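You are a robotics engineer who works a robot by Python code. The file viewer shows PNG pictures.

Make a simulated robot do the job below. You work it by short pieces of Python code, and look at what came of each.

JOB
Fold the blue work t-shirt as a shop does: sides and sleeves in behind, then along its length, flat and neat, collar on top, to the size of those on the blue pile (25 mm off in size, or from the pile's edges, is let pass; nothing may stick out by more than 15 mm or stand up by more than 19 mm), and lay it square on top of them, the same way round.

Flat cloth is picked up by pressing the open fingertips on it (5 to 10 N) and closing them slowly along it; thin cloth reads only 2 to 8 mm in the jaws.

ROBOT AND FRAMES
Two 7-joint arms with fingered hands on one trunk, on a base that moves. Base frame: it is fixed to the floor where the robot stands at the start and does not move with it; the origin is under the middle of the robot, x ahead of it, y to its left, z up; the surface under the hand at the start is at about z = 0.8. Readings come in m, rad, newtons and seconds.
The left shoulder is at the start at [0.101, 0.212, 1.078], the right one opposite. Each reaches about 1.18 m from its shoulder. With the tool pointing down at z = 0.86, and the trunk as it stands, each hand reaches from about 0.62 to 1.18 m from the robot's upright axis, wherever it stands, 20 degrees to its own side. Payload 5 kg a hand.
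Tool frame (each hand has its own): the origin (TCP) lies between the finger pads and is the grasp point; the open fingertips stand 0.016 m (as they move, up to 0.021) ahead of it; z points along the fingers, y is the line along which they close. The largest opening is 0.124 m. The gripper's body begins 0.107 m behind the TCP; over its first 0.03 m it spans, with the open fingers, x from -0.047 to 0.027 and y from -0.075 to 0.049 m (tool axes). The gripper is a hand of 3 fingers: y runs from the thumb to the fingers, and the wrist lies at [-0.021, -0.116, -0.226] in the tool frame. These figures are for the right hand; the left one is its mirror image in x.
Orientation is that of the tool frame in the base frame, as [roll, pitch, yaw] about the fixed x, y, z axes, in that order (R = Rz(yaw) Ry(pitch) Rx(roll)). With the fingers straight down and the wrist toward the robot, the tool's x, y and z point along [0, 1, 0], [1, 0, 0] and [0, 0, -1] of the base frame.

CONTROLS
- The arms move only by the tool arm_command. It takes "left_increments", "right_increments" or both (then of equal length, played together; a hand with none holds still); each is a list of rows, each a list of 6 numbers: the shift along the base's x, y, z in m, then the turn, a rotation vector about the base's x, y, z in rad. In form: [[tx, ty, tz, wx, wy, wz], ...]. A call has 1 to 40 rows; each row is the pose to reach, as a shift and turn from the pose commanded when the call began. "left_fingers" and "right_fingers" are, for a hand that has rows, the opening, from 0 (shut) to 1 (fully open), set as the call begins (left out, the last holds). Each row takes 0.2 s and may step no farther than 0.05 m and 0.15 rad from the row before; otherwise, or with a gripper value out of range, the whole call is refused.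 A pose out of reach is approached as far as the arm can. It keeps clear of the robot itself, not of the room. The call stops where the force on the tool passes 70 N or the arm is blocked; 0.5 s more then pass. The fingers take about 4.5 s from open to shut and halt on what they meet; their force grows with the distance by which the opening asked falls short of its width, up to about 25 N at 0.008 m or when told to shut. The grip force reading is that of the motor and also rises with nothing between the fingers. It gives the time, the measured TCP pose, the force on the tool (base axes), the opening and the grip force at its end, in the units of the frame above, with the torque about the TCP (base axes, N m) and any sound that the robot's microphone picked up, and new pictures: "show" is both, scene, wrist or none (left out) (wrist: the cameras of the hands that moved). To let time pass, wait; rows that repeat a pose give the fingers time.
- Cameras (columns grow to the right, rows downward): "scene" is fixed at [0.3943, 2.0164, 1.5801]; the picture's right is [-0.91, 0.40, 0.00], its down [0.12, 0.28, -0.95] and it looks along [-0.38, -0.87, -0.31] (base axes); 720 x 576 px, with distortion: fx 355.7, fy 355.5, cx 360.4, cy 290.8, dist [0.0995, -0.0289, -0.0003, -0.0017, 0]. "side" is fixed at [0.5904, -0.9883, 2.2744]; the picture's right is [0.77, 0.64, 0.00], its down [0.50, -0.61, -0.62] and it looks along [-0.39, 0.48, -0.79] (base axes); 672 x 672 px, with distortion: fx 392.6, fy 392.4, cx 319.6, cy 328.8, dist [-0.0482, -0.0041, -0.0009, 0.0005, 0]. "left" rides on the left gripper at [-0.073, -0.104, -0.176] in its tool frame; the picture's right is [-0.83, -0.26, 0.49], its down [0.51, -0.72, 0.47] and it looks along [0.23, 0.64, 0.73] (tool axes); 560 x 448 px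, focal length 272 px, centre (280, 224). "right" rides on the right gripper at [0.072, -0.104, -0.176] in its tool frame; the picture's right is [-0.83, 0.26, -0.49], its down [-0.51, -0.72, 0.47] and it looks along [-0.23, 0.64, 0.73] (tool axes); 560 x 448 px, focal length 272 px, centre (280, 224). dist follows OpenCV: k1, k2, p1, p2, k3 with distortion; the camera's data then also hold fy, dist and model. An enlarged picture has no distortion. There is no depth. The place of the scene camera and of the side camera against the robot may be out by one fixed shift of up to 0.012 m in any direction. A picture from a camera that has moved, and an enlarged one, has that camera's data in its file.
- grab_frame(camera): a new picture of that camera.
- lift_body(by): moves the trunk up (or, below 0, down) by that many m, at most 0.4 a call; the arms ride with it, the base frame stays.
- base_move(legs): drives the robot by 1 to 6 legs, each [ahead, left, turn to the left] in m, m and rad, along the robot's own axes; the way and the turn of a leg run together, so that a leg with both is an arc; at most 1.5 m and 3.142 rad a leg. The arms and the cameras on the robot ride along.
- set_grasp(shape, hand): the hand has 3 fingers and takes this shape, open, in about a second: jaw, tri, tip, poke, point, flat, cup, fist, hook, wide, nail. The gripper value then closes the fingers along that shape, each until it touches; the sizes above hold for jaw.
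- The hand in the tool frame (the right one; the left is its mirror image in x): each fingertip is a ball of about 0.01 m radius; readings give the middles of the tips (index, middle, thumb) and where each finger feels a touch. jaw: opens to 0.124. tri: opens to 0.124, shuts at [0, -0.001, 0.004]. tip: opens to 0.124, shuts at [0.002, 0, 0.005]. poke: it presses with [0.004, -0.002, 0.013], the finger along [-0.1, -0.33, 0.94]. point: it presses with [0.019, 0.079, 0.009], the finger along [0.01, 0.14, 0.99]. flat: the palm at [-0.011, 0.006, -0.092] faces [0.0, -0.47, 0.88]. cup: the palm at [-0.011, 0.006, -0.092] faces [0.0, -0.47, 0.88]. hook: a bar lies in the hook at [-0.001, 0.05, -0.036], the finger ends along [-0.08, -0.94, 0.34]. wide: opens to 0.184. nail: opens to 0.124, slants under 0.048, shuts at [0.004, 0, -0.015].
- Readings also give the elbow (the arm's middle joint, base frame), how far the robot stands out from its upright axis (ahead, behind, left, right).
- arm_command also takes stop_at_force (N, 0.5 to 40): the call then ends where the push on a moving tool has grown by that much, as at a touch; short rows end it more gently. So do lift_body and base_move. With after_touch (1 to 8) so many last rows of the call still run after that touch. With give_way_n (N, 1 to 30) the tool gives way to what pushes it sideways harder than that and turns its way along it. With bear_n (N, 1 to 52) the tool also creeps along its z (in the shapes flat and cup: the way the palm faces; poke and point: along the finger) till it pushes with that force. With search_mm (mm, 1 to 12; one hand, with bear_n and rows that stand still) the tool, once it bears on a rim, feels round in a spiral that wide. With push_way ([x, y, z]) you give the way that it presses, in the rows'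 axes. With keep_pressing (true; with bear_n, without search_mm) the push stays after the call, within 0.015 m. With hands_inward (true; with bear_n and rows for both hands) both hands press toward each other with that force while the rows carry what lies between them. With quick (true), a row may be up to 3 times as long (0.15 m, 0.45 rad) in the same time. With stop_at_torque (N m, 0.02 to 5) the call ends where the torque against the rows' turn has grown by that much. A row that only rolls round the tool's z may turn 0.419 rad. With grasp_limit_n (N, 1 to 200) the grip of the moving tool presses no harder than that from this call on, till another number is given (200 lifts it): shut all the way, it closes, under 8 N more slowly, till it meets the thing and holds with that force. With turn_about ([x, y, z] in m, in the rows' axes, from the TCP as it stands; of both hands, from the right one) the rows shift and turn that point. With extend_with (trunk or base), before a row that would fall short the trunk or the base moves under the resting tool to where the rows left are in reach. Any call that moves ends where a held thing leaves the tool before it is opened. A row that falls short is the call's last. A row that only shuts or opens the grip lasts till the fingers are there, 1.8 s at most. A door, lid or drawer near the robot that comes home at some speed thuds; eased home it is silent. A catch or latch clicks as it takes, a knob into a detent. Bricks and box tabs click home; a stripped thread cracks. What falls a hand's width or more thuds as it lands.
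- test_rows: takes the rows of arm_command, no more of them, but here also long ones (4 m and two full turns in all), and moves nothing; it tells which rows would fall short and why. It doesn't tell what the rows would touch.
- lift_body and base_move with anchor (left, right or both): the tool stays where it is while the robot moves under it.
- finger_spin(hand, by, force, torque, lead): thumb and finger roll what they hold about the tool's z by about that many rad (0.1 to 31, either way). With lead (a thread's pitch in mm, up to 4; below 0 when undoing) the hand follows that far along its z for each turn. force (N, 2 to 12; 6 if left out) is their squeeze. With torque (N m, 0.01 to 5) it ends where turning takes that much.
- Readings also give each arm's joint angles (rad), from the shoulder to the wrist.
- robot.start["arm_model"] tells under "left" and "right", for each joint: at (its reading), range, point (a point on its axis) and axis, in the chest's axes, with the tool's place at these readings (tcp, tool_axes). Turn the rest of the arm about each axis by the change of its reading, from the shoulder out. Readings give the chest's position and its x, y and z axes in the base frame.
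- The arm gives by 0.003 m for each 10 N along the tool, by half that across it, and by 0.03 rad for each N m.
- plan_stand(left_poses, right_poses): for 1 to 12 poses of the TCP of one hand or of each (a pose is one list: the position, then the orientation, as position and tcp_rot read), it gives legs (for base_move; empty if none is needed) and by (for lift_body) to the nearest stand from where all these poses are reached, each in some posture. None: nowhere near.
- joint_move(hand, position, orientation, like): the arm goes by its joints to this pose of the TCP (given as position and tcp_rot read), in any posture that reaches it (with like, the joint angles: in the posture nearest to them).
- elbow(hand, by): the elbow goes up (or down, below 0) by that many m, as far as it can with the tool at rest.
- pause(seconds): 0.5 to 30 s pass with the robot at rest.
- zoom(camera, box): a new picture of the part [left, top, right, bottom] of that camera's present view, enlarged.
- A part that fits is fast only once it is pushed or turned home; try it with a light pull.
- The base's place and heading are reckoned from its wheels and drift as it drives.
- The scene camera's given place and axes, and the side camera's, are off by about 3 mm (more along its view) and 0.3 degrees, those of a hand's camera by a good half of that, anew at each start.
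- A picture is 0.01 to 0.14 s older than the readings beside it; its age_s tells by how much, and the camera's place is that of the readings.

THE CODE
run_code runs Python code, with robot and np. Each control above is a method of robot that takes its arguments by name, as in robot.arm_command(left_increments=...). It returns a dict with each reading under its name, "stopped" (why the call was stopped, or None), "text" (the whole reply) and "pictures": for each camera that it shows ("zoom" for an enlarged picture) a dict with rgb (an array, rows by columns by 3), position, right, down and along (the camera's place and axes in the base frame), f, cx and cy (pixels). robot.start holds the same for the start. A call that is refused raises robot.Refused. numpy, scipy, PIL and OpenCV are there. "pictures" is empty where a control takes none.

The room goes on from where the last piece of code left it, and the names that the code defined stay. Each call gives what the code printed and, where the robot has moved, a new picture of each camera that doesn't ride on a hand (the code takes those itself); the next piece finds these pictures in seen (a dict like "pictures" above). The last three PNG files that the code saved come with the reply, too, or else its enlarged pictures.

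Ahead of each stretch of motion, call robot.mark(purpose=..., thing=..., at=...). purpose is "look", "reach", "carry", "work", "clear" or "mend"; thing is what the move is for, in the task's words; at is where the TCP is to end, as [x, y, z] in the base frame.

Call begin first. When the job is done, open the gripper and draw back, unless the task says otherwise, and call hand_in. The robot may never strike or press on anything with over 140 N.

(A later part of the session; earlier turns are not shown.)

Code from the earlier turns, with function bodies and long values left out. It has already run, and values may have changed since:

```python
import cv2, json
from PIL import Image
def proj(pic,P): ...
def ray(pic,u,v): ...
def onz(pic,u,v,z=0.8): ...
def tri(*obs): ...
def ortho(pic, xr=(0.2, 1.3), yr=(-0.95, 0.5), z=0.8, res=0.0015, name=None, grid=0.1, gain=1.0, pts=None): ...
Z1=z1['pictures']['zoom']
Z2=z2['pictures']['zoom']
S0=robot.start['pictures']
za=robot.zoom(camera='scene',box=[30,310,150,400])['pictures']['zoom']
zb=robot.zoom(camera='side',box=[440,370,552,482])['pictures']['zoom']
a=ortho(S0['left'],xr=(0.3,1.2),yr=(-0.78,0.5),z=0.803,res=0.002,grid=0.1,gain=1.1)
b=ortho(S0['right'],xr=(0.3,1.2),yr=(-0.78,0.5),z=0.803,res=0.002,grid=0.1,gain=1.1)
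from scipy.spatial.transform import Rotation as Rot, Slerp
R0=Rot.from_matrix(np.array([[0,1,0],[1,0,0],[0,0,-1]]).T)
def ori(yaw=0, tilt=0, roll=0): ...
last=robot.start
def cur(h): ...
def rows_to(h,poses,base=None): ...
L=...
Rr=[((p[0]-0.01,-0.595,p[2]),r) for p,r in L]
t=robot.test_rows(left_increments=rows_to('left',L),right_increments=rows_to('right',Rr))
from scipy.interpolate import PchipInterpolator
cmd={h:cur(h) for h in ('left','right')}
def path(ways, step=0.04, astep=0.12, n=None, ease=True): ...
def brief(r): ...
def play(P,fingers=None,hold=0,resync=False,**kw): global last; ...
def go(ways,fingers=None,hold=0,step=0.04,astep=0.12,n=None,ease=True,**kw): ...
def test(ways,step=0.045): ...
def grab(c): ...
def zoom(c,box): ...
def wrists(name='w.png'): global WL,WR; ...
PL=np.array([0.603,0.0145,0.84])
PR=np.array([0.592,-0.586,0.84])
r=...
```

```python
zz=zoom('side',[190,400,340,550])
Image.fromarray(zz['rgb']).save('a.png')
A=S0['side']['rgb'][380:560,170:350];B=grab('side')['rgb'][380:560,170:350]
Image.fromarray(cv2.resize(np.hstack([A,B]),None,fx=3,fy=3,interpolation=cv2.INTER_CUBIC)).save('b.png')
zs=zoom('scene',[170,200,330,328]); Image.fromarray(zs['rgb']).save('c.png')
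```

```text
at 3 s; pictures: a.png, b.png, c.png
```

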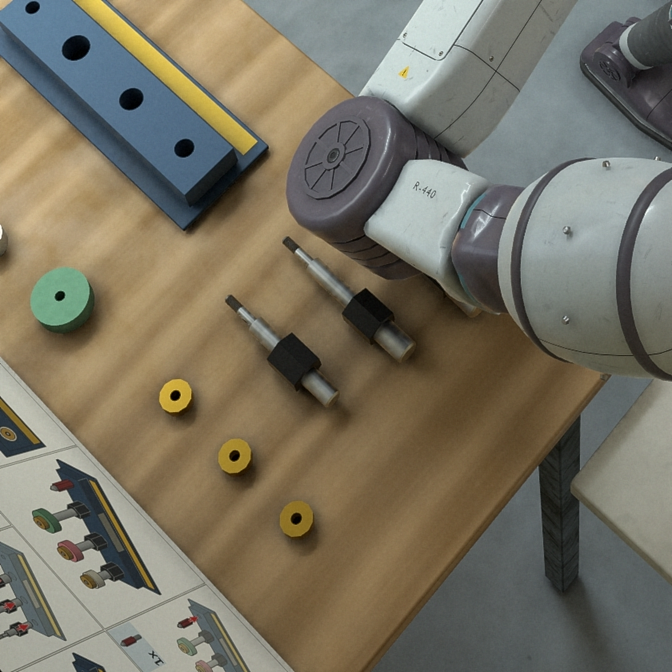

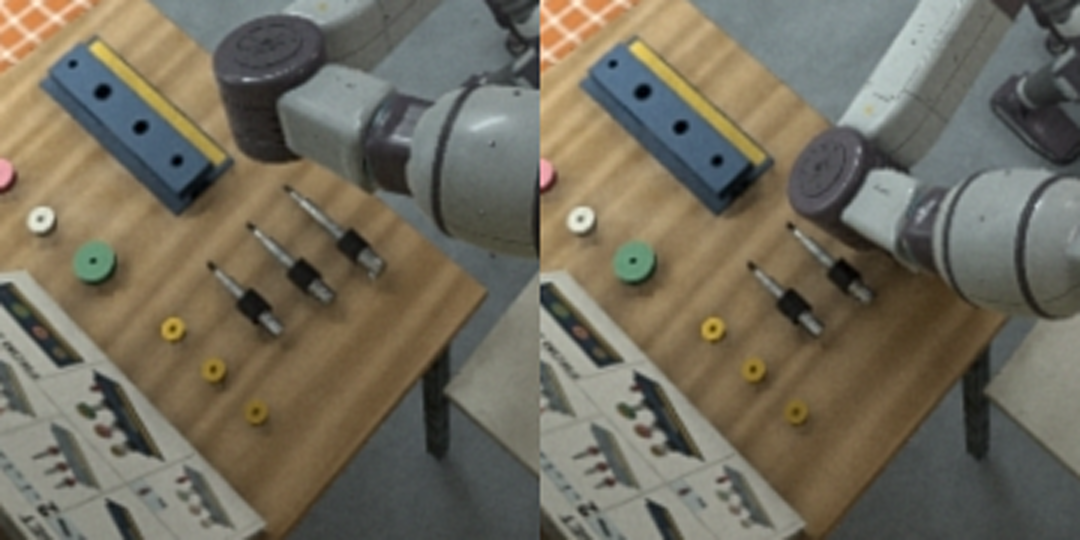

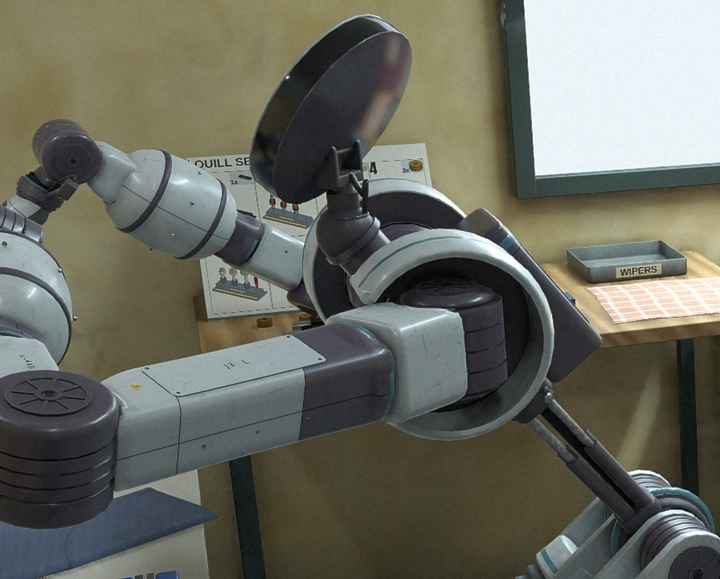

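```python
from scipy.optimize import least_squares
AM=robot.start['arm_model']
def fk(h,q,chest=None):
    m=AM[h]; cp,ca=chest if chest is not None else (np.array(last['chest position']),np.array(last['chest axes']).T)
    R=np.eye(3); t=np.zeros(3); pts=[]
    for i in range(7):
        p=np.array(m['point'][i]); a=np.array(m['axis'][i]); a=a/np.linalg.norm(a)
        pts.append(R@p+t)
        Ri=Rot.from_rotvec(a*(q[i]-m['at'][i])).as_matrix()
        t=t+R@(p-Ri@p); R=R@Ri
    tcp=R@np.array(m['tcp'])+t; Rt=R@np.array(m['tool_axes']).T
    return cp+ca@tcp,Rot.from_matrix(ca@Rt),[cp+ca@p for p in pts]
for h in ('left','right'):
    p,r_,pts=fk(h,last[h+'_joint angles']); print(p.round(3),r_.as_euler('xyz').round(3),np.round(pts,3))
def ik(h,p,r,q0,ez=None,chest=None):
    rg=np.array(AM[h]['range'])
    def f(q):
        P,R_,pts=fk(h,q,chest)
        e=list((P-p)*10)+list((R_*r.inv()).as_rotvec()*2)+list(0.003*(q-q0))
        if ez is not None: e.append((pts[3][2]-ez)*1.0)
        return e
    s=least_squares(f,np.clip(q0,rg[:,0]+1e-3,rg[:,1]-1e-3),bounds=(rg[:,0],rg[:,1]))
    P,R_,pts=fk(h,s.x,chest)
    return s.x,np.linalg.norm(P-p),(R_*r.inv()).magnitude(),pts
for tgt in [(0.6106,-0.5786,0.975),(0.592,-0.586,0.82),(0.62,-0.586,1.33),(0.97,-0.586,1.06)]:
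    print(tgt)
    q=np.array(last['right_joint angles'])
    for ez in (0.95,1.05,1.15,1.25,1.35):
        q,e1,e2,pts=ik('right',np.array(tgt),ori(),q,ez)
        print(' ',q.round(2),round(e1,4),round(e2,3),pts[3].round(3))
print(tri((zz,610,378),(zs,199,325)))
```

```text
[0.676 0.013 0.974] [ 3.139 -0.004  1.56 ] [[0.101 0.128 1.078]
 [0.101 0.212 1.078]
 [0.218 0.295 1.079]
 [0.51  0.461 1.089]
 [0.55  0.327 1.128]
 [0.559 0.035 1.2  ]
 [0.593 0.035 1.156]]
[ 0.611 -0.579  0.975] [3.14  0.004 1.558] [[ 0.101 -0.128  1.079]
 [ 0.101 -0.211  1.079]
 [ 0.102 -0.348  1.035]
 [ 0.136 -0.673  0.951]
 [ 0.259 -0.671  1.029]
 [ 0.494 -0.598  1.2  ]
 [ 0.528 -0.599  1.157]]
(0.6106, -0.5786, 0.975)
  [ 0.67  1.26  0.51  1.98  1.29 -1.56  0.24] 0.0 0.0 [ 0.137 -0.672  0.95 ]
  [-0.21  1.44  1.19  1.98  1.44 -1.3   0.3 ] 0.0 0.0 [ 0.088 -0.69   1.05 ]
  [-1.15  1.44  2.04  1.98  1.51 -1.17  0.31] 0.0001 0.001 [ 0.072 -0.69   1.102]
  [-1.15  1.43  2.04  1.98  1.51 -1.17  0.31] 0.0003 0.002 [ 0.072 -0.69   1.102]
  [-1.15  1.43  2.04  1.98  1.51 -1.16  0.31] 0.0006 0.003 [ 0.071 -0.69   1.102]
(0.592, -0.586, 0.82)
  [ 0.06  1.23  0.73  2.03  1.22 -1.18  0.24] 0.0 0.0 [ 0.048 -0.671  0.95 ]
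  [-0.65  1.36  1.26  2.03  1.31 -0.95  0.32] 0.0 0.0 [ 0.04  -0.686  1.05 ]
  [-1.15  1.37  1.68  2.03  1.35 -0.84  0.36] 0.0001 0.0 [ 0.043 -0.687  1.096]
  [-1.15  1.37  1.68  2.03  1.35 -0.84  0.36] 0.0004 0.001 [ 0.043 -0.687  1.096]
  [-1.15  1.37  1.68  2.03  1.35 -0.84  0.36] 0.0006 0.002 [ 0.042 -0.687  1.096]
(0.62, -0.586, 1.33)
  [-0.65  1.97  2.39  1.45  1.36 -2.01  0.17] 0.0021 0.017 [ 0.293 -0.643  1.162]
  [-0.63  1.97  2.36  1.45  1.36 -2.01  0.17] 0.0011 0.009 [ 0.292 -0.643  1.165]
  [-0.61  1.97  2.33  1.44  1.37 -2.01  0.17] 0.0002 0.001 [ 0.291 -0.643  1.168]
  [ 0.25  1.91  1.15  1.44  1.73 -1.68  0.18] 0.0 0.0 [ 0.187 -0.651  1.25 ]
  [ 0.72  2.14  0.34  1.44  2.09 -1.37  0.07] 0.0 0.0 [ 0.112 -0.607  1.35 ]
(0.97, -0.586, 1.06)
  [ 2.03  0.48  0.08  0.82  0.28 -1.63 -0.38] 0.0015 0.009 [ 0.524 -0.434  1.04 ]
  [ 2.05  0.57 -0.15  0.8   0.51 -1.6  -0.29] 0.0 0.0 [ 0.508 -0.464  1.05 ]
  [ 2.4   0.85 -1.38  0.8   1.46 -1.25 -0.06] 0.0 0.0 [ 0.437 -0.546  1.15 ]
  [ 2.77  0.77 -2.33  0.8   2.17 -0.97 -0.14] 0.0 0.0 [ 0.42  -0.525  1.25 ]
  [ 2.84  0.71 -2.57  0.8   2.39 -0.9  -0.2 ] 0.0005 0.003 [ 0.421 -0.509  1.275]
(array([ 0.3461, -0.6675,  0.9172]), array([0.0121, 0.0121]))
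at 3 s; pictures: none, as the robot has not moved
```

```python
def jac(h,q,chest=None):
    P,R_,pts=fk(h,q,chest); J=np.zeros((6,7))
    for i in range(7):
        d=np.zeros(7);d[i]=1e-5
        P2,R2,_=fk(h,q+d,chest); J[:3,i]=(P2-P)/1e-5; J[3:,i]=(R2*R_.inv()).as_rotvec()/1e-5
    return P,R_,pts,J
def simik(h,q,poses,chest=None,W=np.ones(7)):
    q=np.array(q,float); out=[]; rg=np.array(AM[h]['range'])
    for p,r in poses:
        for it in range(4):
            P,R_,pts,J=jac(h,q,chest)
            e=np.r_[p-P,(r*R_.inv()).as_rotvec()]
            Jw=J*W
            q=np.clip(q+W*(Jw.T@np.linalg.solve(Jw@Jw.T+1e-5*np.eye(6),e)),rg[:,0],rg[:,1])
        P,R_,pts=fk(h,q,chest)
        out.append((q.copy(),pts[3],np.linalg.norm(P-p)))
    return out
for h in ('left','right'):
    p0=np.array(robot.start[h+'_position']);p1,r1=cur(h)
    o=simik(h,robot.start[h+'_joint angles'],[(p0+(p1-p0)*t,r1) for t in np.linspace(0.1,1,10)])
    print(h,o[-1][0].round(2),o[-1][1].round(3),'actual',last[h+'_joint angles'],last[h+'_elbow'])
t=robot.plan_stand(left_poses=[[0.603,0.0145,0.82,np.pi,0,np.pi/2],[0.62,0.0145,1.33,np.pi,0,np.pi/2],[0.97,0.0145,1.06,np.pi,0,np.pi/2]],right_poses=[[0.592,-0.586,0.82,np.pi,0,np.pi/2],[0.62,-0.586,1.33,np.pi,0,np.pi/2],[0.97,-0.586,1.06,np.pi,0,np.pi/2]])
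print(t['text'])
sd=grab('side'); sc=grab('scene')
print(tri((S0['side'],332,477),(S0['scene'],214,272)))
for z in (0.86,0.88): print(z,onz(S0['side'],332,477,z),onz(S0['side'],168,337,z),onz(S0['side'],215,611,z),onz(S0['side'],285,458,z))
print('poster top',tri((S0['side'],217,580),(S0['scene'],212,235)))
a=ortho(zoom('side',[505,335,630,460]),xr=(0.62,1.15),yr=(0.08,0.52),z=0.835,res=0.0006,grid=0.05,gain=1.3,name='o1.png')
```

```text
left [ 2.21  0.62 -1.29  2.14  1.07 -1.74  1.39] [0.51  0.462 1.089] actual [2.21, 0.618, -1.285, 2.138, 1.07, -1.74, 1.388] [0.5108, 0.4609, 1.089]
right [ 0.75  1.21  0.48  1.98  1.25 -1.61  0.23] [ 0.149 -0.665  0.931] actual [0.668, 1.262, 0.51, 1.981, 1.279, -1.557, 0.255] [0.136, -0.6731, 0.9511]
legs: [[0.15, 0.0, 0.0], [0.0, 0.0, 0.262]]
by: 0.0
(array([ 0.3468, -0.6348,  0.9254]), array([0.0071, 0.0071]))
0.86 [ 0.34250932 -0.61782749  0.86      ] [-0.62052099 -0.60231231  0.86      ] [ 0.32383798 -1.15726537  0.86      ] [ 0.16686983 -0.67311819  0.86      ]
0.88 [ 0.34601456 -0.62306607  0.88      ] [-0.60339824 -0.60777028  0.88      ] [ 0.32760724 -1.15487615  0.88      ] [ 0.17285866 -0.67757495  0.88      ]
poster top (array([ 0.3166, -1.0778,  1.1154]), array([0.0088, 0.0088]))
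at 3 s; pictures: scene, side, o1.png
```

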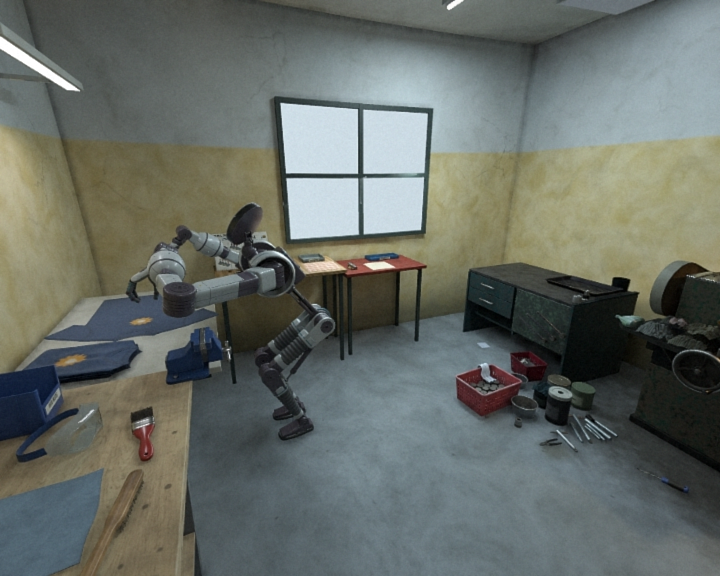

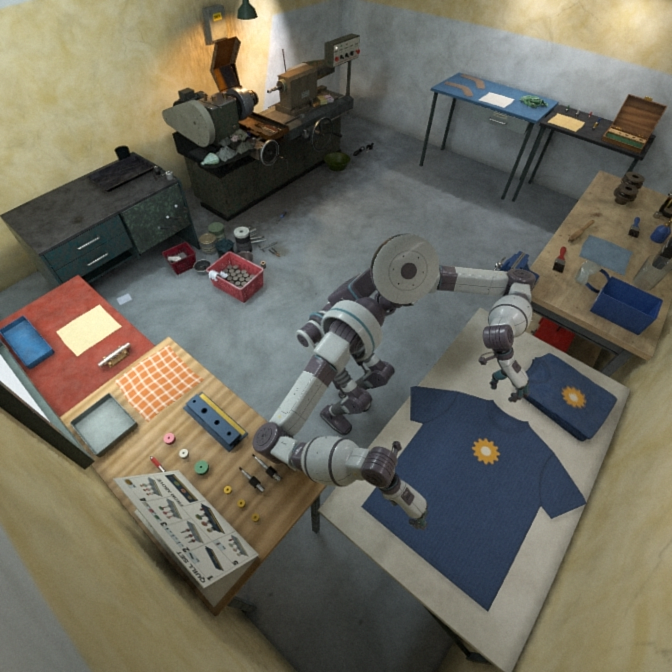

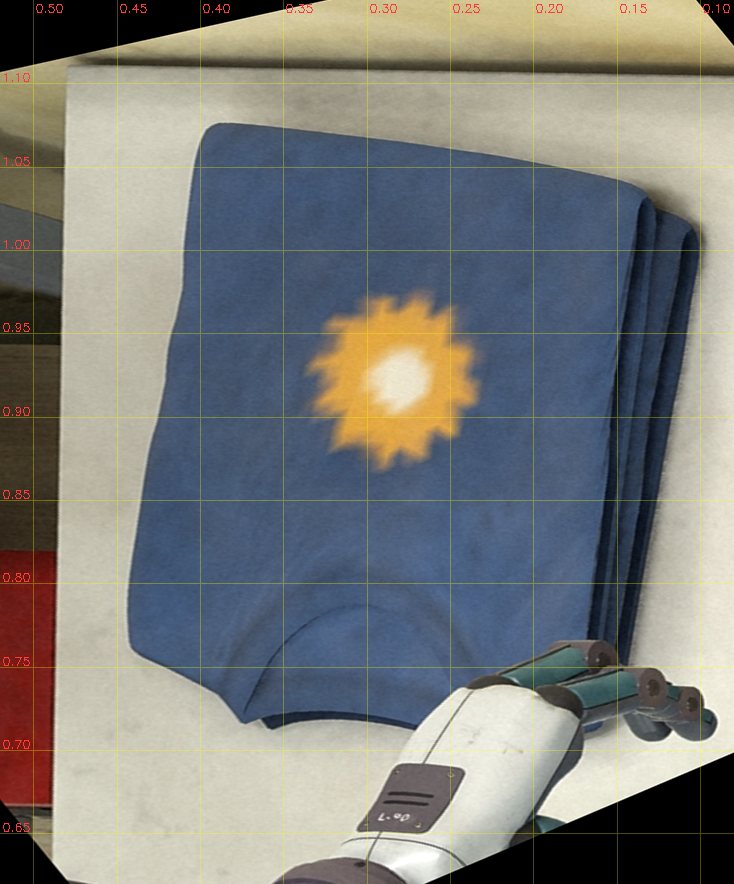

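```python
def chestg(x,z,pitch,y=0,yaw=0):
    return np.array([x,y,z]),(Rot.from_euler('z',yaw,degrees=True)*Rot.from_euler('y',pitch,degrees=True)).as_matrix()
def lin(ws,step=0.03):
    out=[]
    for (p0,r0),(p1,r1) in zip(ws[:-1],ws[1:]):
        p0=np.array(p0,float);p1=np.array(p1,float)
        n=max(1,int(np.ceil(max(np.linalg.norm(p1-p0)/step,(r1*r0.inv()).magnitude()/0.1))))
        s=Slerp([0,1],Rot.concatenate([r0,r1]))
        out.append([(p0+(p1-p0)*t,s(t)) for t in np.linspace(1/n,1,n)])
    return out
def simways(h,q,ws,chest=None):
    for seg in lin(ws):
        o=simik(h,q,seg,chest); q=o[-1][0]
        print('  ',seg[-1][0].round(2),'q',q.round(2),'elbow',o[-1][1].round(2),'minz',round(min(x[1][2] for x in o),2),'err',round(max(x[2] for x in o),3))
    return q
for dz,pitch,x in [(0.15,30,0.08),(0.25,15,0.05),(0.25,30,0.08)]:
  ch=chestg(x,1.09+dz,pitch)
  for h,y in (('right',-0.586),('left',0.0145)):
    for ez in ((1.05,1.1) if h=='right' else (None,)):
        p,r_=cur(h); q=np.array(last[h+'_joint angles'])
        if ez: q=ik(h,p,r_,q,ez)[0]
        P,R_,_=fk(h,q,ch)
        print(dz,pitch,h,ez)
        simways(h,q,[(P,R_),((0.6,y,0.82),ori()),((0.62,y,1.33),ori(0,20)),((0.97,y,1.06),ori(0,10)),((0.68,y,0.83),ori(0,30))],ch)
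```

```text
0.15 30 right 1.05
   [ 0.6  -0.59  0.82] q [-0.48  1.42  0.66  1.93  1.1  -0.67  0.43] elbow [ 0.07 -0.69  1.18] minz 1.16 err 0.0
   [ 0.62 -0.59  1.33] q [-0.12  1.49  1.34  1.92  1.47 -1.29  0.28] elbow [ 0.1  -0.69  1.22] minz 1.15 err 0.0
   [ 0.97 -0.59  1.06] q [-0.73  2.15  1.09  1.1   1.76 -0.64  0.09] elbow [ 0.38 -0.6   1.3 ] minz 1.23 err 0.0
   [ 0.68 -0.59  0.83] q [-1.11  1.53  1.03  1.88 -0.65 -0.33  2.17] elbow [ 0.11 -0.69  1.21] minz 1.21 err 0.0
0.15 30 right 1.1
   [ 0.6  -0.59  0.82] q [-1.15  1.48  1.26  1.93  1.1  -0.58  0.51] elbow [ 0.09 -0.69  1.22] minz 1.22 err 0.002
   [ 0.62 -0.59  1.33] q [-0.73  1.49  1.91  1.92  1.5  -1.24  0.29] elbow [ 0.09 -0.69  1.24] minz 1.22 err 0.0
   [ 0.97 -0.59  1.06] q [-1.06  2.11  1.66  1.1   1.46 -0.83  0.1 ] elbow [ 0.37 -0.6   1.23] minz 1.23 err 0.0
   [ 0.68 -0.59  0.83] q [-1.15  1.53  1.08  1.88 -0.65 -0.33  2.18] elbow [ 0.11 -0.69  1.21] minz 1.21 err 0.01
0.15 30 left None
   [0.6  0.01 0.82] q [ 1.74  0.66 -1.67  2.25  0.51 -1.55  1.65] elbow [0.47 0.48 1.09] minz 1.09 err 0.0
   [0.62 0.01 1.33] q [ 2.38  0.59 -1.15  2.24  1.09 -1.89  1.44] elbow [0.49 0.45 1.36] minz 1.1 err 0.0
   [0.97 0.01 1.06] q [ 2.03  0.44 -1.41  1.43  0.8  -1.25  1.06] elbow [0.55 0.38 1.21] minz 1.21 err 0.0
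   [0.68 0.01 0.83] q [ 1.61  0.65 -1.72  2.19 -0.17 -1.56  1.69] elbow [0.45 0.47 1.04] minz 1.04 err 0.0
0.25 15 right 1.05
   [ 0.6  -0.59  0.82] q [-0.81  1.76  0.32  1.76  0.68 -0.28  1.09] elbow [ 0.17 -0.68  1.35] minz 1.22 err 0.0
   [ 0.62 -0.59  1.33] q [ 0.29  2.57 -0.62  1.99  1.14  0.28  1.26] elbow [ 0.09 -0.49  1.73] minz 1.35 err 0.021
   [ 0.97 -0.59  1.06] q [-0.88  2.57 -0.14  0.98  0.95  0.38  1.83] elbow [ 0.45 -0.48  1.47] minz 1.47 err 0.078
   [ 0.68 -0.59  0.83] q [-1.15  1.82  0.53  1.67 -1.01 -0.59  2.73] elbow [ 0.21 -0.67  1.33] minz 1.33 err 0.113
0.25 15 right 1.1
   [ 0.6  -0.59  0.82] q [-1.15  1.67  0.76  1.76  0.84 -0.35  0.84] elbow [ 0.15 -0.69  1.32] minz 1.31 err 0.007
   [ 0.62 -0.59  1.33] q [-0.66  1.42  1.38  1.99  1.39 -1.06  0.31] elbow [ 0.04 -0.69  1.31] minz 1.29 err 0.0
   [ 0.97 -0.59  1.06] q [-1.15  2.22  1.15  0.97  1.82 -0.52  0.  ] elbow [ 0.38 -0.57  1.37] minz 1.32 err 0.042
   [ 0.68 -0.59  0.83] q [-1.15  1.82  0.53  1.67 -1.01 -0.59  2.73] elbow [ 0.21 -0.67  1.33] minz 1.33 err 0.117
0.25 15 left None
   [0.6  0.01 0.82] q [ 1.46  0.61 -1.84  2.06  0.39 -1.36  1.72] elbow [0.45 0.46 1.18] minz 1.18 err 0.0
   [0.62 0.01 1.33] q [ 2.07  0.65 -1.37  2.31  0.94 -1.74  1.54] elbow [0.46 0.47 1.44] minz 1.19 err 0.0
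   [0.97 0.01 1.06] q [ 1.74  0.4  -1.58  1.32  0.77 -1.07  1.14] elbow [0.52 0.37 1.29] minz 1.29 err 0.0
   [0.68 0.01 0.83] q [ 1.31  0.59 -1.83  1.97 -0.27 -1.43  1.84] elbow [0.42 0.45 1.12] minz 1.12 err 0.0
0.25 30 right 1.05
   [ 0.6  -0.59  0.82] q [-0.55  1.62  0.41  1.82  0.8  -0.36  0.84] elbow [ 0.14 -0.69  1.32] minz 1.26 err 0.0
   [ 0.62 -0.59  1.33] q [-0.18  1.36  1.24  2.03  1.38 -1.15  0.29] elbow [ 0.06 -0.69  1.27] minz 1.24 err 0.0
   [ 0.97 -0.59  1.06] q [-0.82  2.17  0.99  1.09  1.81 -0.47  0.08] elbow [ 0.39 -0.59  1.38] minz 1.28 err 0.0
   [ 0.68 -0.59  0.83] q [-1.15  1.69  0.85  1.73 -1.02 -0.52  2.61] elbow [ 0.18 -0.68  1.3 ] minz 1.3 err 0.056
0.25 30 right 1.1
   [ 0.6  -0.59  0.82] q [-1.15  1.59  1.04  1.82  0.84 -0.38  0.78] elbow [ 0.14 -0.69  1.31] minz 1.31 err 0.003
   [ 0.62 -0.59  1.33] q [-0.74  1.37  1.71  2.03  1.44 -1.03  0.31] elbow [ 0.04 -0.69  1.32] minz 1.31 err 0.0
   [ 0.97 -0.59  1.06] q [-1.09  2.12  1.47  1.09  1.53 -0.63  0.11] elbow [ 0.38 -0.6   1.32] minz 1.32 err 0.0
   [ 0.68 -0.59  0.83] q [-1.15  1.69  0.85  1.73 -1.02 -0.52  2.61] elbow [ 0.18 -0.68  1.3 ] minz 1.3 err 0.059
0.25 30 left None
   [0.6  0.01 0.82] q [ 1.63  0.64 -1.76  2.13  0.35 -1.44  1.68] elbow [0.46 0.47 1.14] minz 1.14 err 0.0
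   [0.62 0.01 1.33] q [ 2.24  0.62 -1.24  2.36  0.93 -1.87  1.52] elbow [0.5  0.46 1.4 ] minz 1.15 err 0.0
   [0.97 0.01 1.06] q [ 1.93  0.44 -1.47  1.42  0.7  -1.16  1.13] elbow [0.54 0.38 1.26] minz 1.26 err 0.0
   [0.68 0.01 0.83] q [ 1.48  0.62 -1.75  2.03 -0.32 -1.46  1.76] elbow [0.43 0.46 1.09] minz 1.09 err 0.0
at 3 s; pictures: none, as the robot has not moved
```

```python
robot.mark(purpose='mend',thing='right elbow, clear of the side table',at=[0.61,-0.579,1.125])
r=robot.lift_body(by=0.15); last=r
cmd={h:cur(h) for h in ('left','right')}
print(r['text'])
A=S0['side']['rgb'][380:560,170:350];B=grab('side')['rgb'][380:560,170:350]
Image.fromarray(cv2.resize(np.hstack([A,B]),None,fx=3,fy=3,interpolation=cv2.INTER_CUBIC)).save('b.png')
```

```text
clock: 5.6
left_position: [0.6758, 0.0128, 1.1231]
left_tcp_rot: [3.14, -0.005, 1.558]
left_contact_force: [0.1, 0.0, -0.2]
left_torque: [0.01, 0.02, 0.01]
left_finger_gap: 0.0508
left_grip_force: 0.0
left_shape: jaw
left_fingertips: [[-0.0077, 0.0361, 0.0057], [0.015, 0.0345, 0.0046], [0.0002, -0.0365, 0.0041]]
left_joint angles: [1.738, 0.457, -0.895, 2.075, 0.822, -1.997, 1.127]
left_elbow: [0.501, 0.397, 1.1018]
right_position: [0.6115, -0.5789, 1.1229]
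right_tcp_rot: [-3.14, 0.004, 1.56]
right_contact_force: [-0.1, 0.4, -0.1]
right_torque: [-0.06, -0.01, -0.03]
right_finger_gap: 0.0508
right_grip_force: 0.0
right_shape: jaw
right_fingertips: [[0.0078, 0.0347, 0.0049], [-0.0143, 0.0358, 0.005], [-0.0003, -0.0372, 0.0028]]
right_joint angles: [0.639, 1.316, 0.353, 1.929, 1.295, -1.503, 0.269]
right_elbow: [0.1239, -0.6782, 1.121]
trunk travel left (down, up): [-0.417, 0.146]
robot x, y, heading: [-0.0035, 0.0029, 0.002]
stands out: [0.76, 0.26, 0.49, 0.76]
chest position: [0.0582, -0.0002, 1.2324]
chest axes: [[0.8793, 0.0002, -0.4763], [-0.0001, 1.0, 0.0002], [0.4763, -0.0001, 0.8793]]
stops so far: 1
at 6 s; pictures: scene, side, b.png
```

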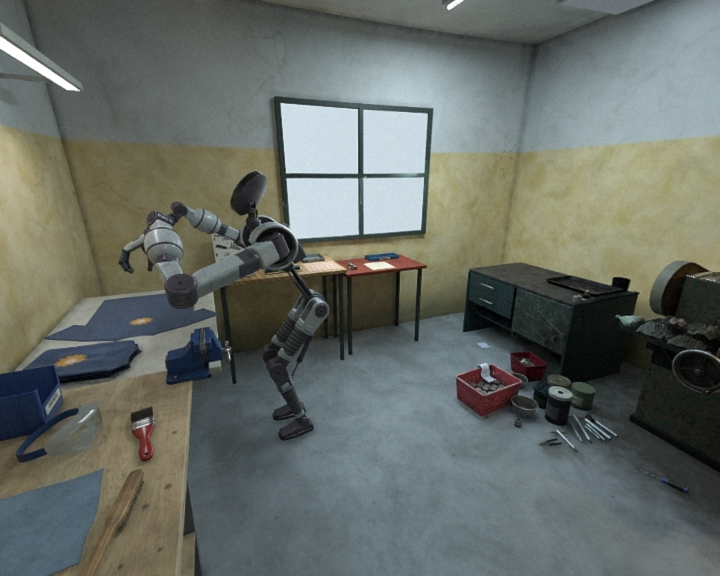

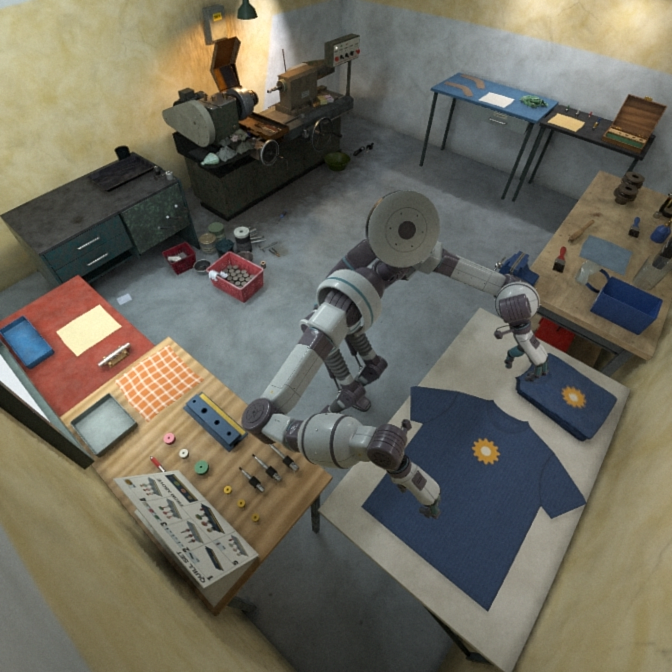

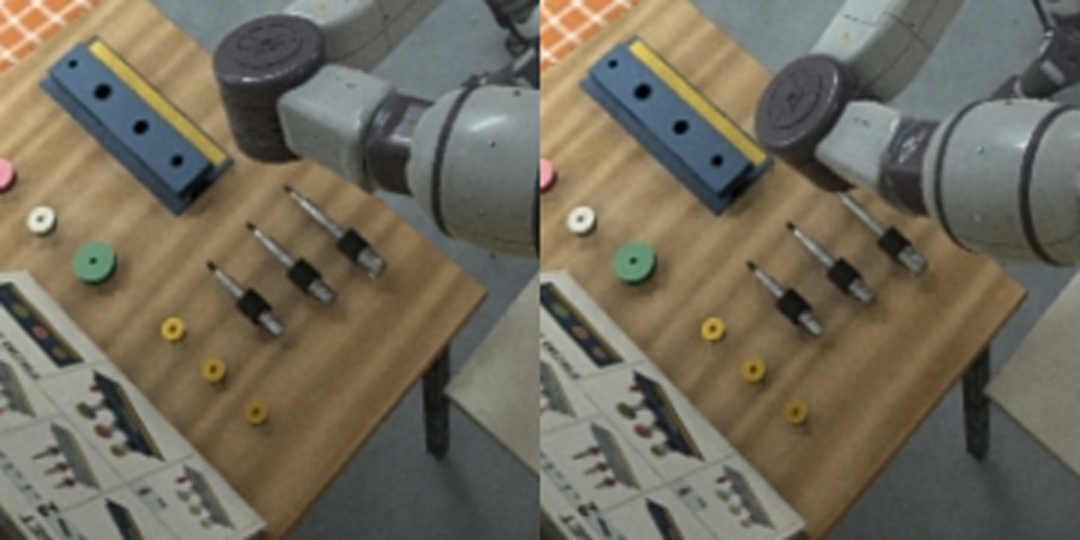

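```python
def plan1(h,y,q,ch=None):
    P,R_,_=fk(h,q,ch)
    return simways(h,q,[(P,R_),((0.6,y,0.82),ori()),((0.60,y,1.33),ori(0,20)),((0.93,y,1.06),ori(0,10)),((0.64,y,0.83),ori(0,30))],ch)
for h,y in (('right',-0.586),('left',0.0145)):
    p,r_=cur(h); q=np.array(last[h+'_joint angles'])
    for de in (0,0.05,0.1,0.15,0.2):
        q2=ik(h,p,r_,q,last[h+'_elbow'][2]+de)[0] if de else q
        print(h,de,q2.round(2)); plan1(h,y,q2)
print('vise',tri((S0['side'],519,252),(S0['scene'],203,329)))
```

```text
right 0 [ 0.64  1.32  0.35  1.93  1.3  -1.5   0.27]
   [ 0.6  -0.59  0.82] q [ 0.3   0.92  0.36  1.9   0.95 -1.21  0.05] elbow [ 0.05 -0.6   0.94] minz 0.94 err 0.0
   [ 0.6  -0.59  1.33] q [ 0.66  1.45  0.62  1.91  1.42 -1.39  0.27] elbow [ 0.11 -0.69  1.19] minz 0.95 err 0.0
   [ 0.93 -0.59  1.06] q [-0.51  2.2   0.65  1.18  2.02 -0.49  0.04] elbow [ 0.35 -0.58  1.36] minz 1.2 err 0.0
   [ 0.64 -0.59  0.83] q [-0.42  1.36  0.45  1.92 -0.2  -0.25  1.58] elbow [ 0.03 -0.68  1.15] minz 1.15 err 0.0
right 0.05 [ 0.36  1.43  0.53  1.93  1.38 -1.37  0.3 ]
   [ 0.6  -0.59  0.82] q [ 0.19  1.08  0.32  1.9   1.02 -1.05  0.17] elbow [ 0.04 -0.64  1.01] minz 1.01 err 0.0
   [ 0.6  -0.59  1.33] q [ 0.41  1.48  0.84  1.91  1.44 -1.35  0.28] elbow [ 0.1  -0.69  1.2 ] minz 1.01 err 0.0
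   [ 0.93 -0.59  1.06] q [-0.54  2.18  0.73  1.18  1.95 -0.52  0.07] elbow [ 0.34 -0.59  1.35] minz 1.21 err 0.0
   [ 0.64 -0.59  0.83] q [-0.45  1.37  0.47  1.92 -0.26 -0.26  1.64] elbow [ 0.03 -0.68  1.15] minz 1.15 err 0.0
right 0.1 [-0.64  1.51  1.43  1.93  1.45 -1.25  0.32]
   [ 0.6  -0.59  0.82] q [-0.93  1.51  1.04  1.9   1.13 -0.61  0.49] elbow [ 0.08 -0.69  1.2 ] minz 1.2 err 0.0
   [ 0.6  -0.59  1.33] q [-0.49  1.5   1.67  1.91  1.49 -1.27  0.29] elbow [ 0.08 -0.69  1.23] minz 1.19 err 0.0
   [ 0.93 -0.59  1.06] q [-0.91  2.07  1.4   1.17  1.55 -0.76  0.14] elbow [ 0.33 -0.61  1.26] minz 1.23 err 0.0
   [ 0.64 -0.59  0.83] q [-1.11  1.48  1.02  1.92 -0.62 -0.32  2.12] elbow [ 0.06 -0.69  1.2 ] minz 1.2 err 0.004
right 0.15 [-1.15  1.5   1.92  1.93  1.47 -1.21  0.32]
   [ 0.6  -0.59  0.82] q [-1.15  1.51  1.26  1.9   1.13 -0.6   0.5 ] elbow [ 0.08 -0.69  1.21] minz 1.21 err 0.002
   [ 0.6  -0.59  1.33] q [-0.71  1.5   1.88  1.91  1.5  -1.25  0.29] elbow [ 0.07 -0.69  1.23] minz 1.21 err 0.0
   [ 0.93 -0.59  1.06] q [-1.05  2.07  1.63  1.17  1.45 -0.83  0.14] elbow [ 0.33 -0.62  1.23] minz 1.23 err 0.0
   [ 0.64 -0.59  0.83] q [-1.11  1.48  1.02  1.92 -0.62 -0.32  2.12] elbow [ 0.06 -0.69  1.2 ] minz 1.2 err 0.006
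right 0.2 [-1.15  1.5   1.92  1.93  1.47 -1.21  0.32]
   [ 0.6  -0.59  0.82] q [-1.15  1.51  1.26  1.9   1.13 -0.6   0.5 ] elbow [ 0.08 -0.69  1.21] minz 1.21 err 0.002
   [ 0.6  -0.59  1.33] q [-0.71  1.5   1.88  1.91  1.5  -1.25  0.29] elbow [ 0.07 -0.69  1.23] minz 1.21 err 0.0
   [ 0.93 -0.59  1.06] q [-1.05  2.07  1.63  1.17  1.45 -0.83  0.14] elbow [ 0.33 -0.62  1.23] minz 1.23 err 0.0
   [ 0.64 -0.59  0.83] q [-1.11  1.48  1.02  1.92 -0.62 -0.32  2.12] elbow [ 0.06 -0.69  1.2 ] minz 1.2 err 0.006
left 0 [ 1.74  0.46 -0.9   2.08  0.82 -2.    1.13]
   [0.6  0.01 0.82] q [ 1.31  0.61 -1.19  2.21  0.37 -1.68  1.28] elbow [0.38 0.46 0.95] minz 0.95 err 0.0
   [0.6  0.01 1.33] q [ 2.23  0.53 -0.99  2.22  1.01 -2.01  1.35] elbow [0.5  0.43 1.31] minz 0.96 err 0.01
   [0.93 0.01 1.06] q [ 1.91  0.44 -1.25  1.5   0.72 -1.36  1.01] elbow [0.52 0.38 1.16] minz 1.16 err 0.0
   [0.64 0.01 0.83] q [ 1.45  0.66 -1.59  2.24 -0.22 -1.58  1.58] elbow [0.4  0.48 0.99] minz 0.99 err 0.0
left 0.05 [ 1.86  0.53 -1.04  2.07  0.93 -1.89  1.22]
   [0.6  0.01 0.82] q [ 1.45  0.64 -1.35  2.21  0.44 -1.63  1.4 ] elbow [0.41 0.47 1.  ] minz 1.0 err 0.0
   [0.6  0.01 1.33] q [ 2.23  0.53 -0.99  2.22  1.01 -2.01  1.36] elbow [0.5  0.43 1.31] minz 1.01 err 0.005
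   [0.93 0.01 1.06] q [ 1.91  0.44 -1.25  1.5   0.72 -1.36  1.01] elbow [0.52 0.38 1.16] minz 1.16 err 0.0
   [0.64 0.01 0.83] q [ 1.45  0.66 -1.59  2.24 -0.22 -1.58  1.58] elbow [0.4  0.48 0.99] minz 0.99 err 0.0
left 0.1 [ 1.98  0.58 -1.19  2.07  1.01 -1.78  1.3 ]
   [0.6  0.01 0.82] q [ 1.59  0.66 -1.5   2.21  0.49 -1.58  1.51] elbow [0.43 0.48 1.04] minz 1.04 err 0.0
   [0.6  0.01 1.33] q [ 2.24  0.54 -1.01  2.22  1.02 -2.    1.36] elbow [0.49 0.43 1.32] minz 1.05 err 0.0
   [0.93 0.01 1.06] q [ 1.92  0.44 -1.26  1.5   0.72 -1.35  1.01] elbow [0.52 0.38 1.17] minz 1.17 err 0.0
   [0.64 0.01 0.83] q [ 1.47  0.66 -1.6   2.24 -0.22 -1.58  1.59] elbow [0.4  0.48 1.  ] minz 1.0 err 0.0
left 0.15 [ 2.12  0.62 -1.34  2.07  1.09 -1.68  1.36]
   [0.6  0.01 0.82] q [ 1.74  0.66 -1.66  2.21  0.54 -1.52  1.62] elbow [0.45 0.48 1.09] minz 1.09 err 0.0
   [0.6  0.01 1.33] q [ 2.37  0.59 -1.15  2.22  1.1  -1.89  1.43] elbow [0.47 0.45 1.36] minz 1.1 err 0.0
   [0.93 0.01 1.06] q [ 2.02  0.46 -1.41  1.5   0.8  -1.28  1.09] elbow [0.52 0.39 1.21] minz 1.21 err 0.0
   [0.64 0.01 0.83] q [ 1.6   0.65 -1.75  2.24 -0.17 -1.6   1.71] elbow [0.43 0.47 1.04] minz 1.04 err 0.0
left 0.2 [ 2.26  0.64 -1.5   2.07  1.15 -1.57  1.41]
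   [0.6  0.01 0.82] q [ 1.88  0.64 -1.81  2.21  0.58 -1.45  1.72] elbow [0.47 0.47 1.14] minz 1.14 err 0.0
   [0.6  0.01 1.33] q [ 2.51  0.64 -1.31  2.22  1.17 -1.77  1.49] elbow [0.44 0.47 1.41] minz 1.15 err 0.0
   [0.93 0.01 1.06] q [ 2.12  0.47 -1.56  1.5   0.88 -1.21  1.16] elbow [0.52 0.4  1.25] minz 1.25 err 0.0
   [0.64 0.01 0.83] q [ 1.74  0.62 -1.89  2.24 -0.12 -1.62  1.82] elbow [0.46 0.46 1.08] minz 1.08 err 0.0
vise (array([0.4211, 0.7128, 1.0568]), array([0.0048, 0.0048]))
at 6 s; pictures: none, as the robot has not moved
```

```python
robot.mark(purpose='mend',thing='right elbow, clear of the side table',at=[0.611,-0.579,1.123])
r=robot.elbow(hand='right',by=0.075); last=r; brief(r); print(r['right_elbow'],r['right_joint angles'])
cmd={h:cur(h) for h in ('left','right')}
def check(ways,**k):
    P=path(ways,**k); ok=True
    for h in P:
        o=simik(h,last[h+'_joint angles'],P[h])
        E=np.array([x[1] for x in o])
        print(h,'elbow end',E[-1].round(2),'minz',E[:,2].min().round(2),'y',E[:,1].min().round(2),E[:,1].max().round(2),'q',o[-1][0].round(2),'err',round(max(x[2] for x in o),3))
        if h=='right' and ((E[:,2]<1.01)&(E[:,1]<-0.52)&(E[:,0]<0.44)).any(): ok=False
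        if E[:,2].min()<0.92: ok=False
    return ok
w={'left':[(PL+[0.012,0,0.07],ori(-1)),(PL,ori(-1))],'right':[(PR+[0.003,0.001,0.07],ori(-1)),(PR,ori(-1))]}
ok=check(w); print(ok)
plan1('right',-0.586,np.array(last['right_joint angles']))
if ok:
    robot.mark(purpose='reach',thing='blue work t-shirt, near fold line at shoulder and hem',at=[0.603,0.0145,0.82])
    r=go(w,step=0.03); print(r['left_elbow'],r['right_elbow']); wrists()
```

```text
t 7.5 stopped None
left [0.675, 0.013, 1.1239] [3.138, -0.007, 1.558] F [0.0, 0.0, 0.0] gap 0.0508 grip 0.1
right [0.6104, -0.5791, 1.1246] [3.14, 0.003, 1.561] F [0.0, 0.3, 0.5] gap 0.0508 grip 0.2
[0.0909, -0.6899, 1.1898] [0.131, 1.468, 0.724, 1.929, 1.405, -1.323, 0.307]
left elbow end [0.39 0.46 0.96] minz 0.96 y 0.4 0.46 q [ 1.33  0.6  -1.17  2.22  0.41 -1.7   1.26] err 0.0
right elbow end [ 0.04 -0.67  1.08] minz 1.08 y -0.69 -0.67 q [-0.    1.25  0.39  1.93  1.08 -0.93  0.3 ] err 0.0
True
   [ 0.6  -0.59  0.82] q [ 0.01  1.3   0.3   1.89  1.09 -0.84  0.31] elbow [ 0.05 -0.67  1.1 ] minz 1.1 err 0.0
   [ 0.6  -0.59  1.33] q [ 0.2   1.49  1.02  1.91  1.46 -1.32  0.28] elbow [ 0.09 -0.69  1.21] minz 1.09 err 0.0
   [ 0.93 -0.59  1.06] q [-0.59  2.16  0.83  1.17  1.87 -0.56  0.09] elbow [ 0.34 -0.6   1.33] minz 1.22 err 0.0
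   [ 0.64 -0.59  0.83] q [-0.56  1.41  0.54  1.92 -0.38 -0.27  1.8 ] elbow [ 0.04 -0.69  1.17] minz 1.17 err 0.0
t 10.4 stopped None
left [0.6039, 0.0146, 0.8395] [3.14, 0.0, 1.559] F [0.2, -0.1, 0.0] gap 0.0508 grip 0.0
right [0.5925, -0.5859, 0.8391] [-3.138, 0.004, 1.55] F [-0.2, 0.2, 0.0] gap 0.0508 grip 0.0
[0.426, 0.4741, 1.027] [0.04, -0.6721, 1.0909]
at 10 s; pictures: scene, side, w.png
```

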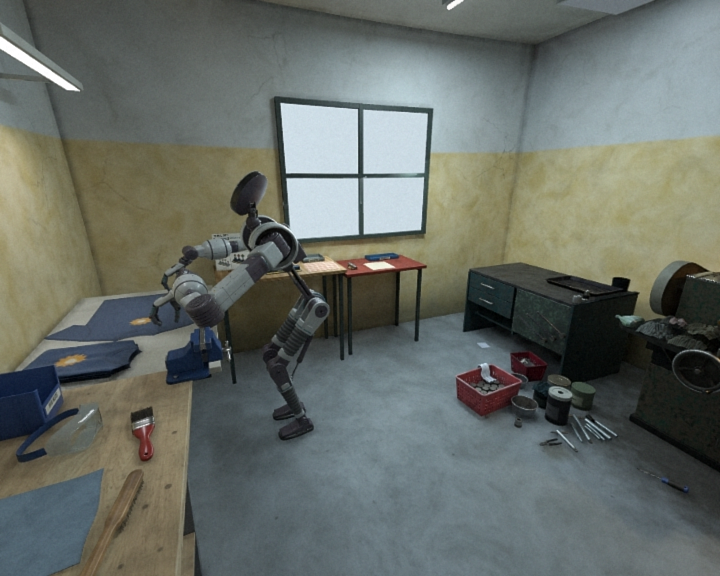

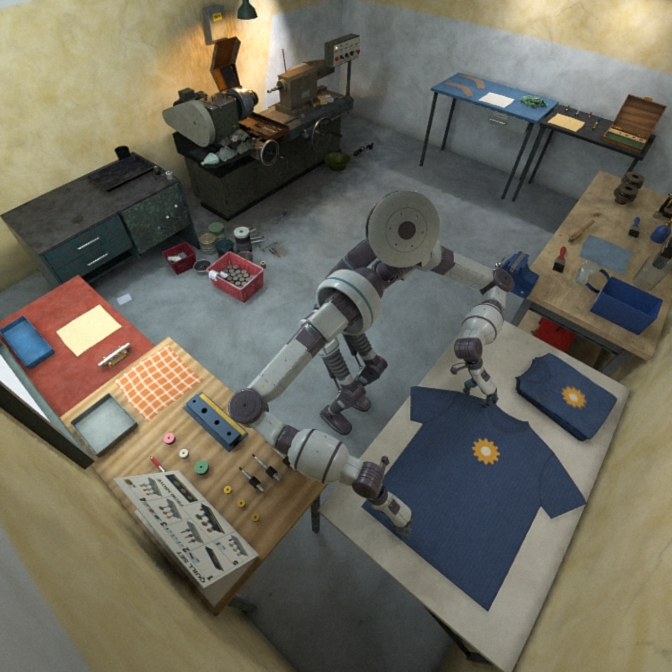

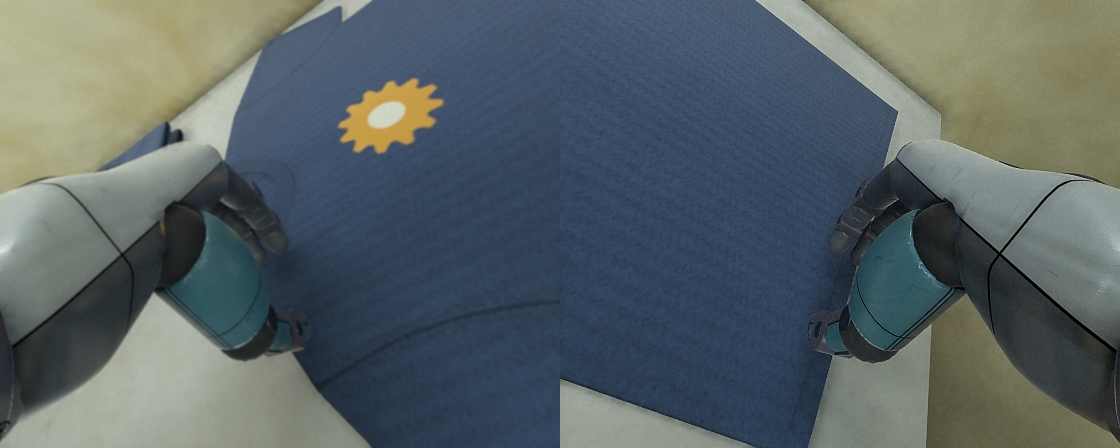

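```python
def tips(h):
    p,r_=cur(h); return np.array([p+r_.apply(t) for t in last[h+'_fingertips']])
print(tips('left').round(4),tips('right').round(4))
a=ortho(WL,xr=(0.42,0.85),yr=(-0.22,0.12),z=0.803,res=0.0007,grid=0.05,gain=1.4,pts=tips('left'))
b=ortho(WR,xr=(0.42,0.85),yr=(-0.7,-0.36),z=0.803,res=0.0007,grid=0.05,gain=1.4,pts=tips('right'))
Image.fromarray(np.hstack([a,b])).save('o1.png')
print('logo',tri((WL,387,114),(S0['left'],510,367)),onz(WL,387,114,0.803),onz(S0['left'],510,367,0.803))
print('hem far',tri((WR,898-560,112),(S0['right'],835-560,216)),onz(WR,898-560,112,0.803))
ZP=zoom('side',[505,335,630,460]); Image.fromarray(ZP['rgb']).save('a.png')
a=ortho(ZP,xr=(0.62,1.15),yr=(0.08,0.52),z=0.833,res=0.0006,grid=0.05,gain=1.3,name='o2.png')
```

```text
[[0.6399 0.0065 0.8339]
 [0.6386 0.0292 0.835 ]
 [0.5674 0.0152 0.8353]] [[ 0.6273 -0.5788  0.834 ]
 [ 0.628  -0.601   0.834 ]
 [ 0.5553 -0.5854  0.8364]]
logo (array([ 0.7382, -0.1459,  0.8022]), array([0.0018, 0.0018])) [ 0.73708857 -0.14737769  0.803     ] [ 0.73863283 -0.14399519  0.803     ]
hem far (array([ 0.9804, -0.6194,  0.7992]), array([0.0022, 0.0022])) [ 0.97197466 -0.61977164  0.803     ]
at 10 s; pictures: o1.png, a.png, o2.png
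```

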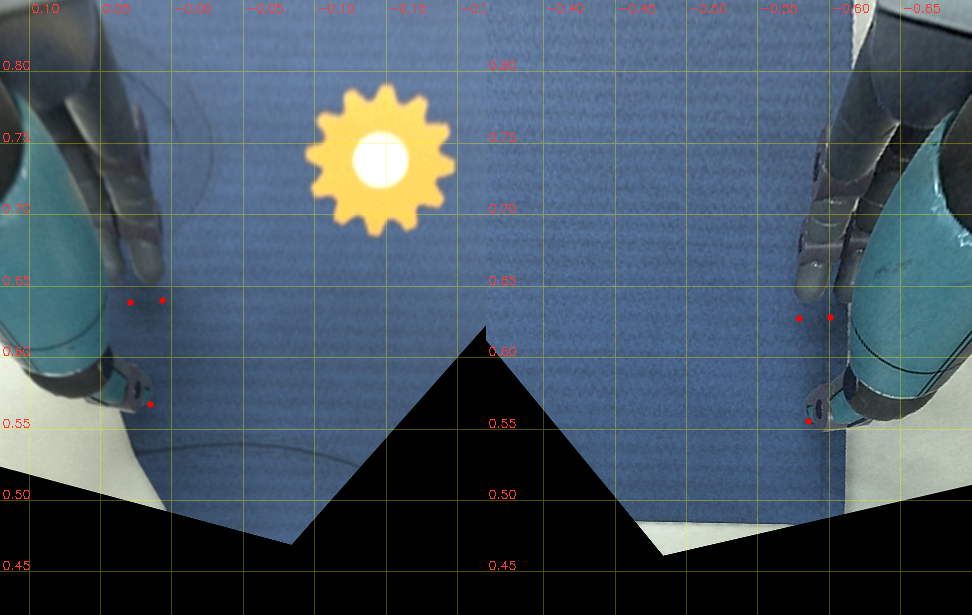

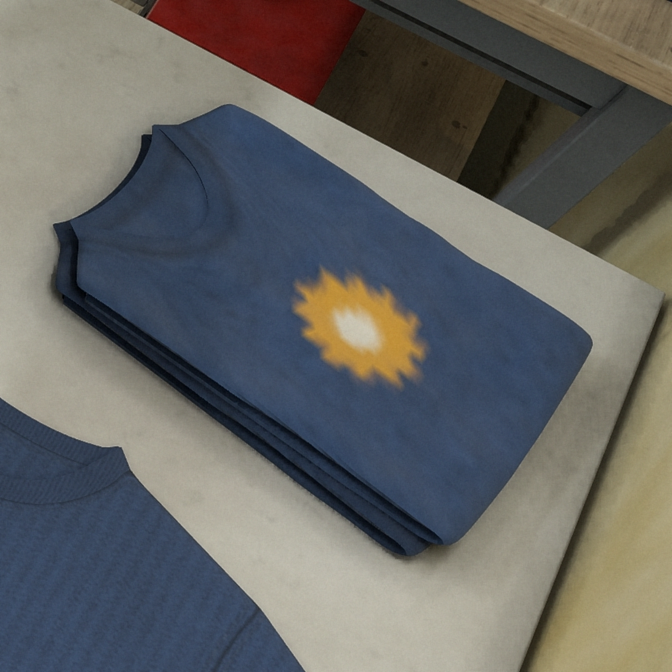

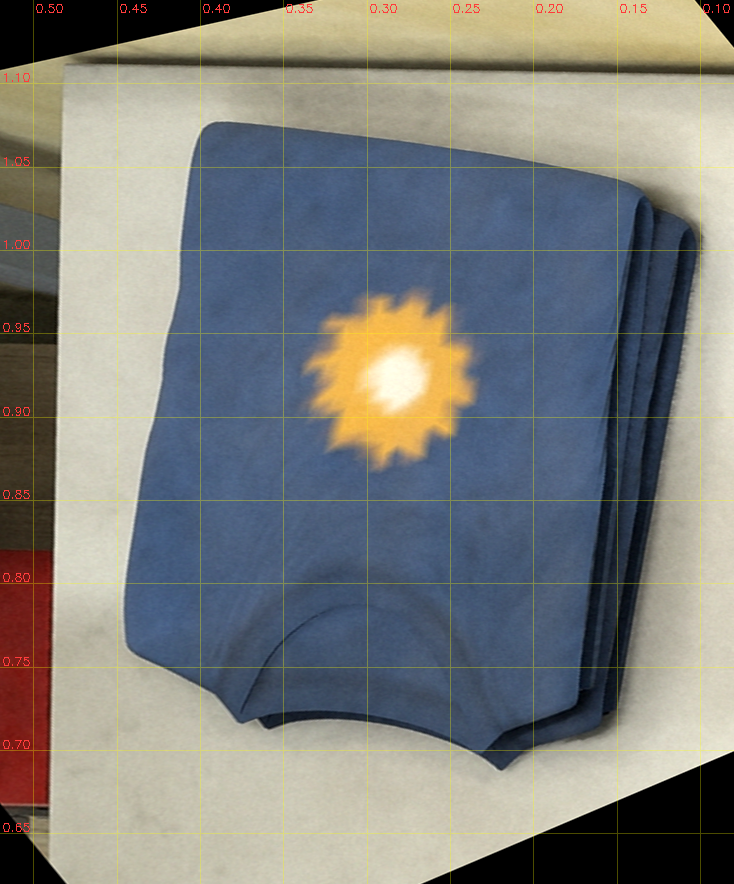

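```python
robot.mark(purpose='reach',thing='blue work t-shirt, near fold line at shoulder and hem',at=[0.603,0.0135,0.817])
P=path({'left':[((0.603,0.0135,0.832),ori(-1))],'right':[((0.594,-0.582,0.832),ori(-1))]},n=2)
r=play(P,hold=8,bear_n=7,resync=True)
print(r['text'])
```

```text
t 13.0 stopped None
left [0.6034, 0.0129, 0.8157] [3.138, 0.002, 1.559] F [0.6, 0.2, 8.0] gap 0.0511 grip 0.1
right [0.5946, -0.5816, 0.8153] [-3.141, 0.005, 1.552] F [-0.5, -0.5, 8.0] gap 0.0508 grip 0.1
clock: 13.0
left_position: [0.6034, 0.0129, 0.8157]
left_tcp_rot: [3.138, 0.002, 1.559]
left_contact_force: [0.6, 0.2, 8.0]
left_mean force: [0.56, 0.0, 3.72]
left_torque: [-0.04, -0.06, 0.0]
left_finger_gap: 0.0511
left_grip_force: 0.1
left_shape: jaw
left_fingertips: [[-0.0078, 0.0352, 0.0048], [0.0149, 0.0356, 0.0053], [-0.0003, -0.0368, 0.0039]]
left_joint angles: [1.506, 0.649, -1.414, 2.196, 0.454, -1.59, 1.436]
left_elbow: [0.4189, 0.473, 1.0127]
right_position: [0.5946, -0.5816, 0.8153]
right_tcp_rot: [-3.141, 0.005, 1.552]
right_contact_force: [-0.5, -0.5, 8.0]
right_mean force: [-0.32, -0.01, 3.85]
right_torque: [-0.07, 0.22, -0.01]
right_finger_gap: 0.0508
right_grip_force: 0.1
right_shape: jaw
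right_fingertips: [[0.0078, 0.0347, 0.0049], [-0.0143, 0.0358, 0.005], [0.0001, -0.0376, 0.0036]]
right_joint angles: [0.019, 1.269, 0.304, 1.915, 1.044, -0.869, 0.344]
right_elbow: [0.0451, -0.6719, 1.089]
left joints allow a turn about the tool's z of: [4.363, -1.396]
right joints allow a turn about the tool's z of: [2.618, -3.316]
trunk travel left (down, up): [-0.417, 0.146]
robot x, y, heading: [-0.0035, 0.0029, 0.002]
stands out: [0.69, 0.26, 0.56, 0.75]
chest position: [0.0568, 0.0003, 1.2319]
chest axes: [[0.8795, -0.0001, -0.4758], [-0.0001, 1.0, -0.0004], [0.4758, 0.0004, 0.8795]]
stops so far: 1
at 13 s; pictures: scene, side
```

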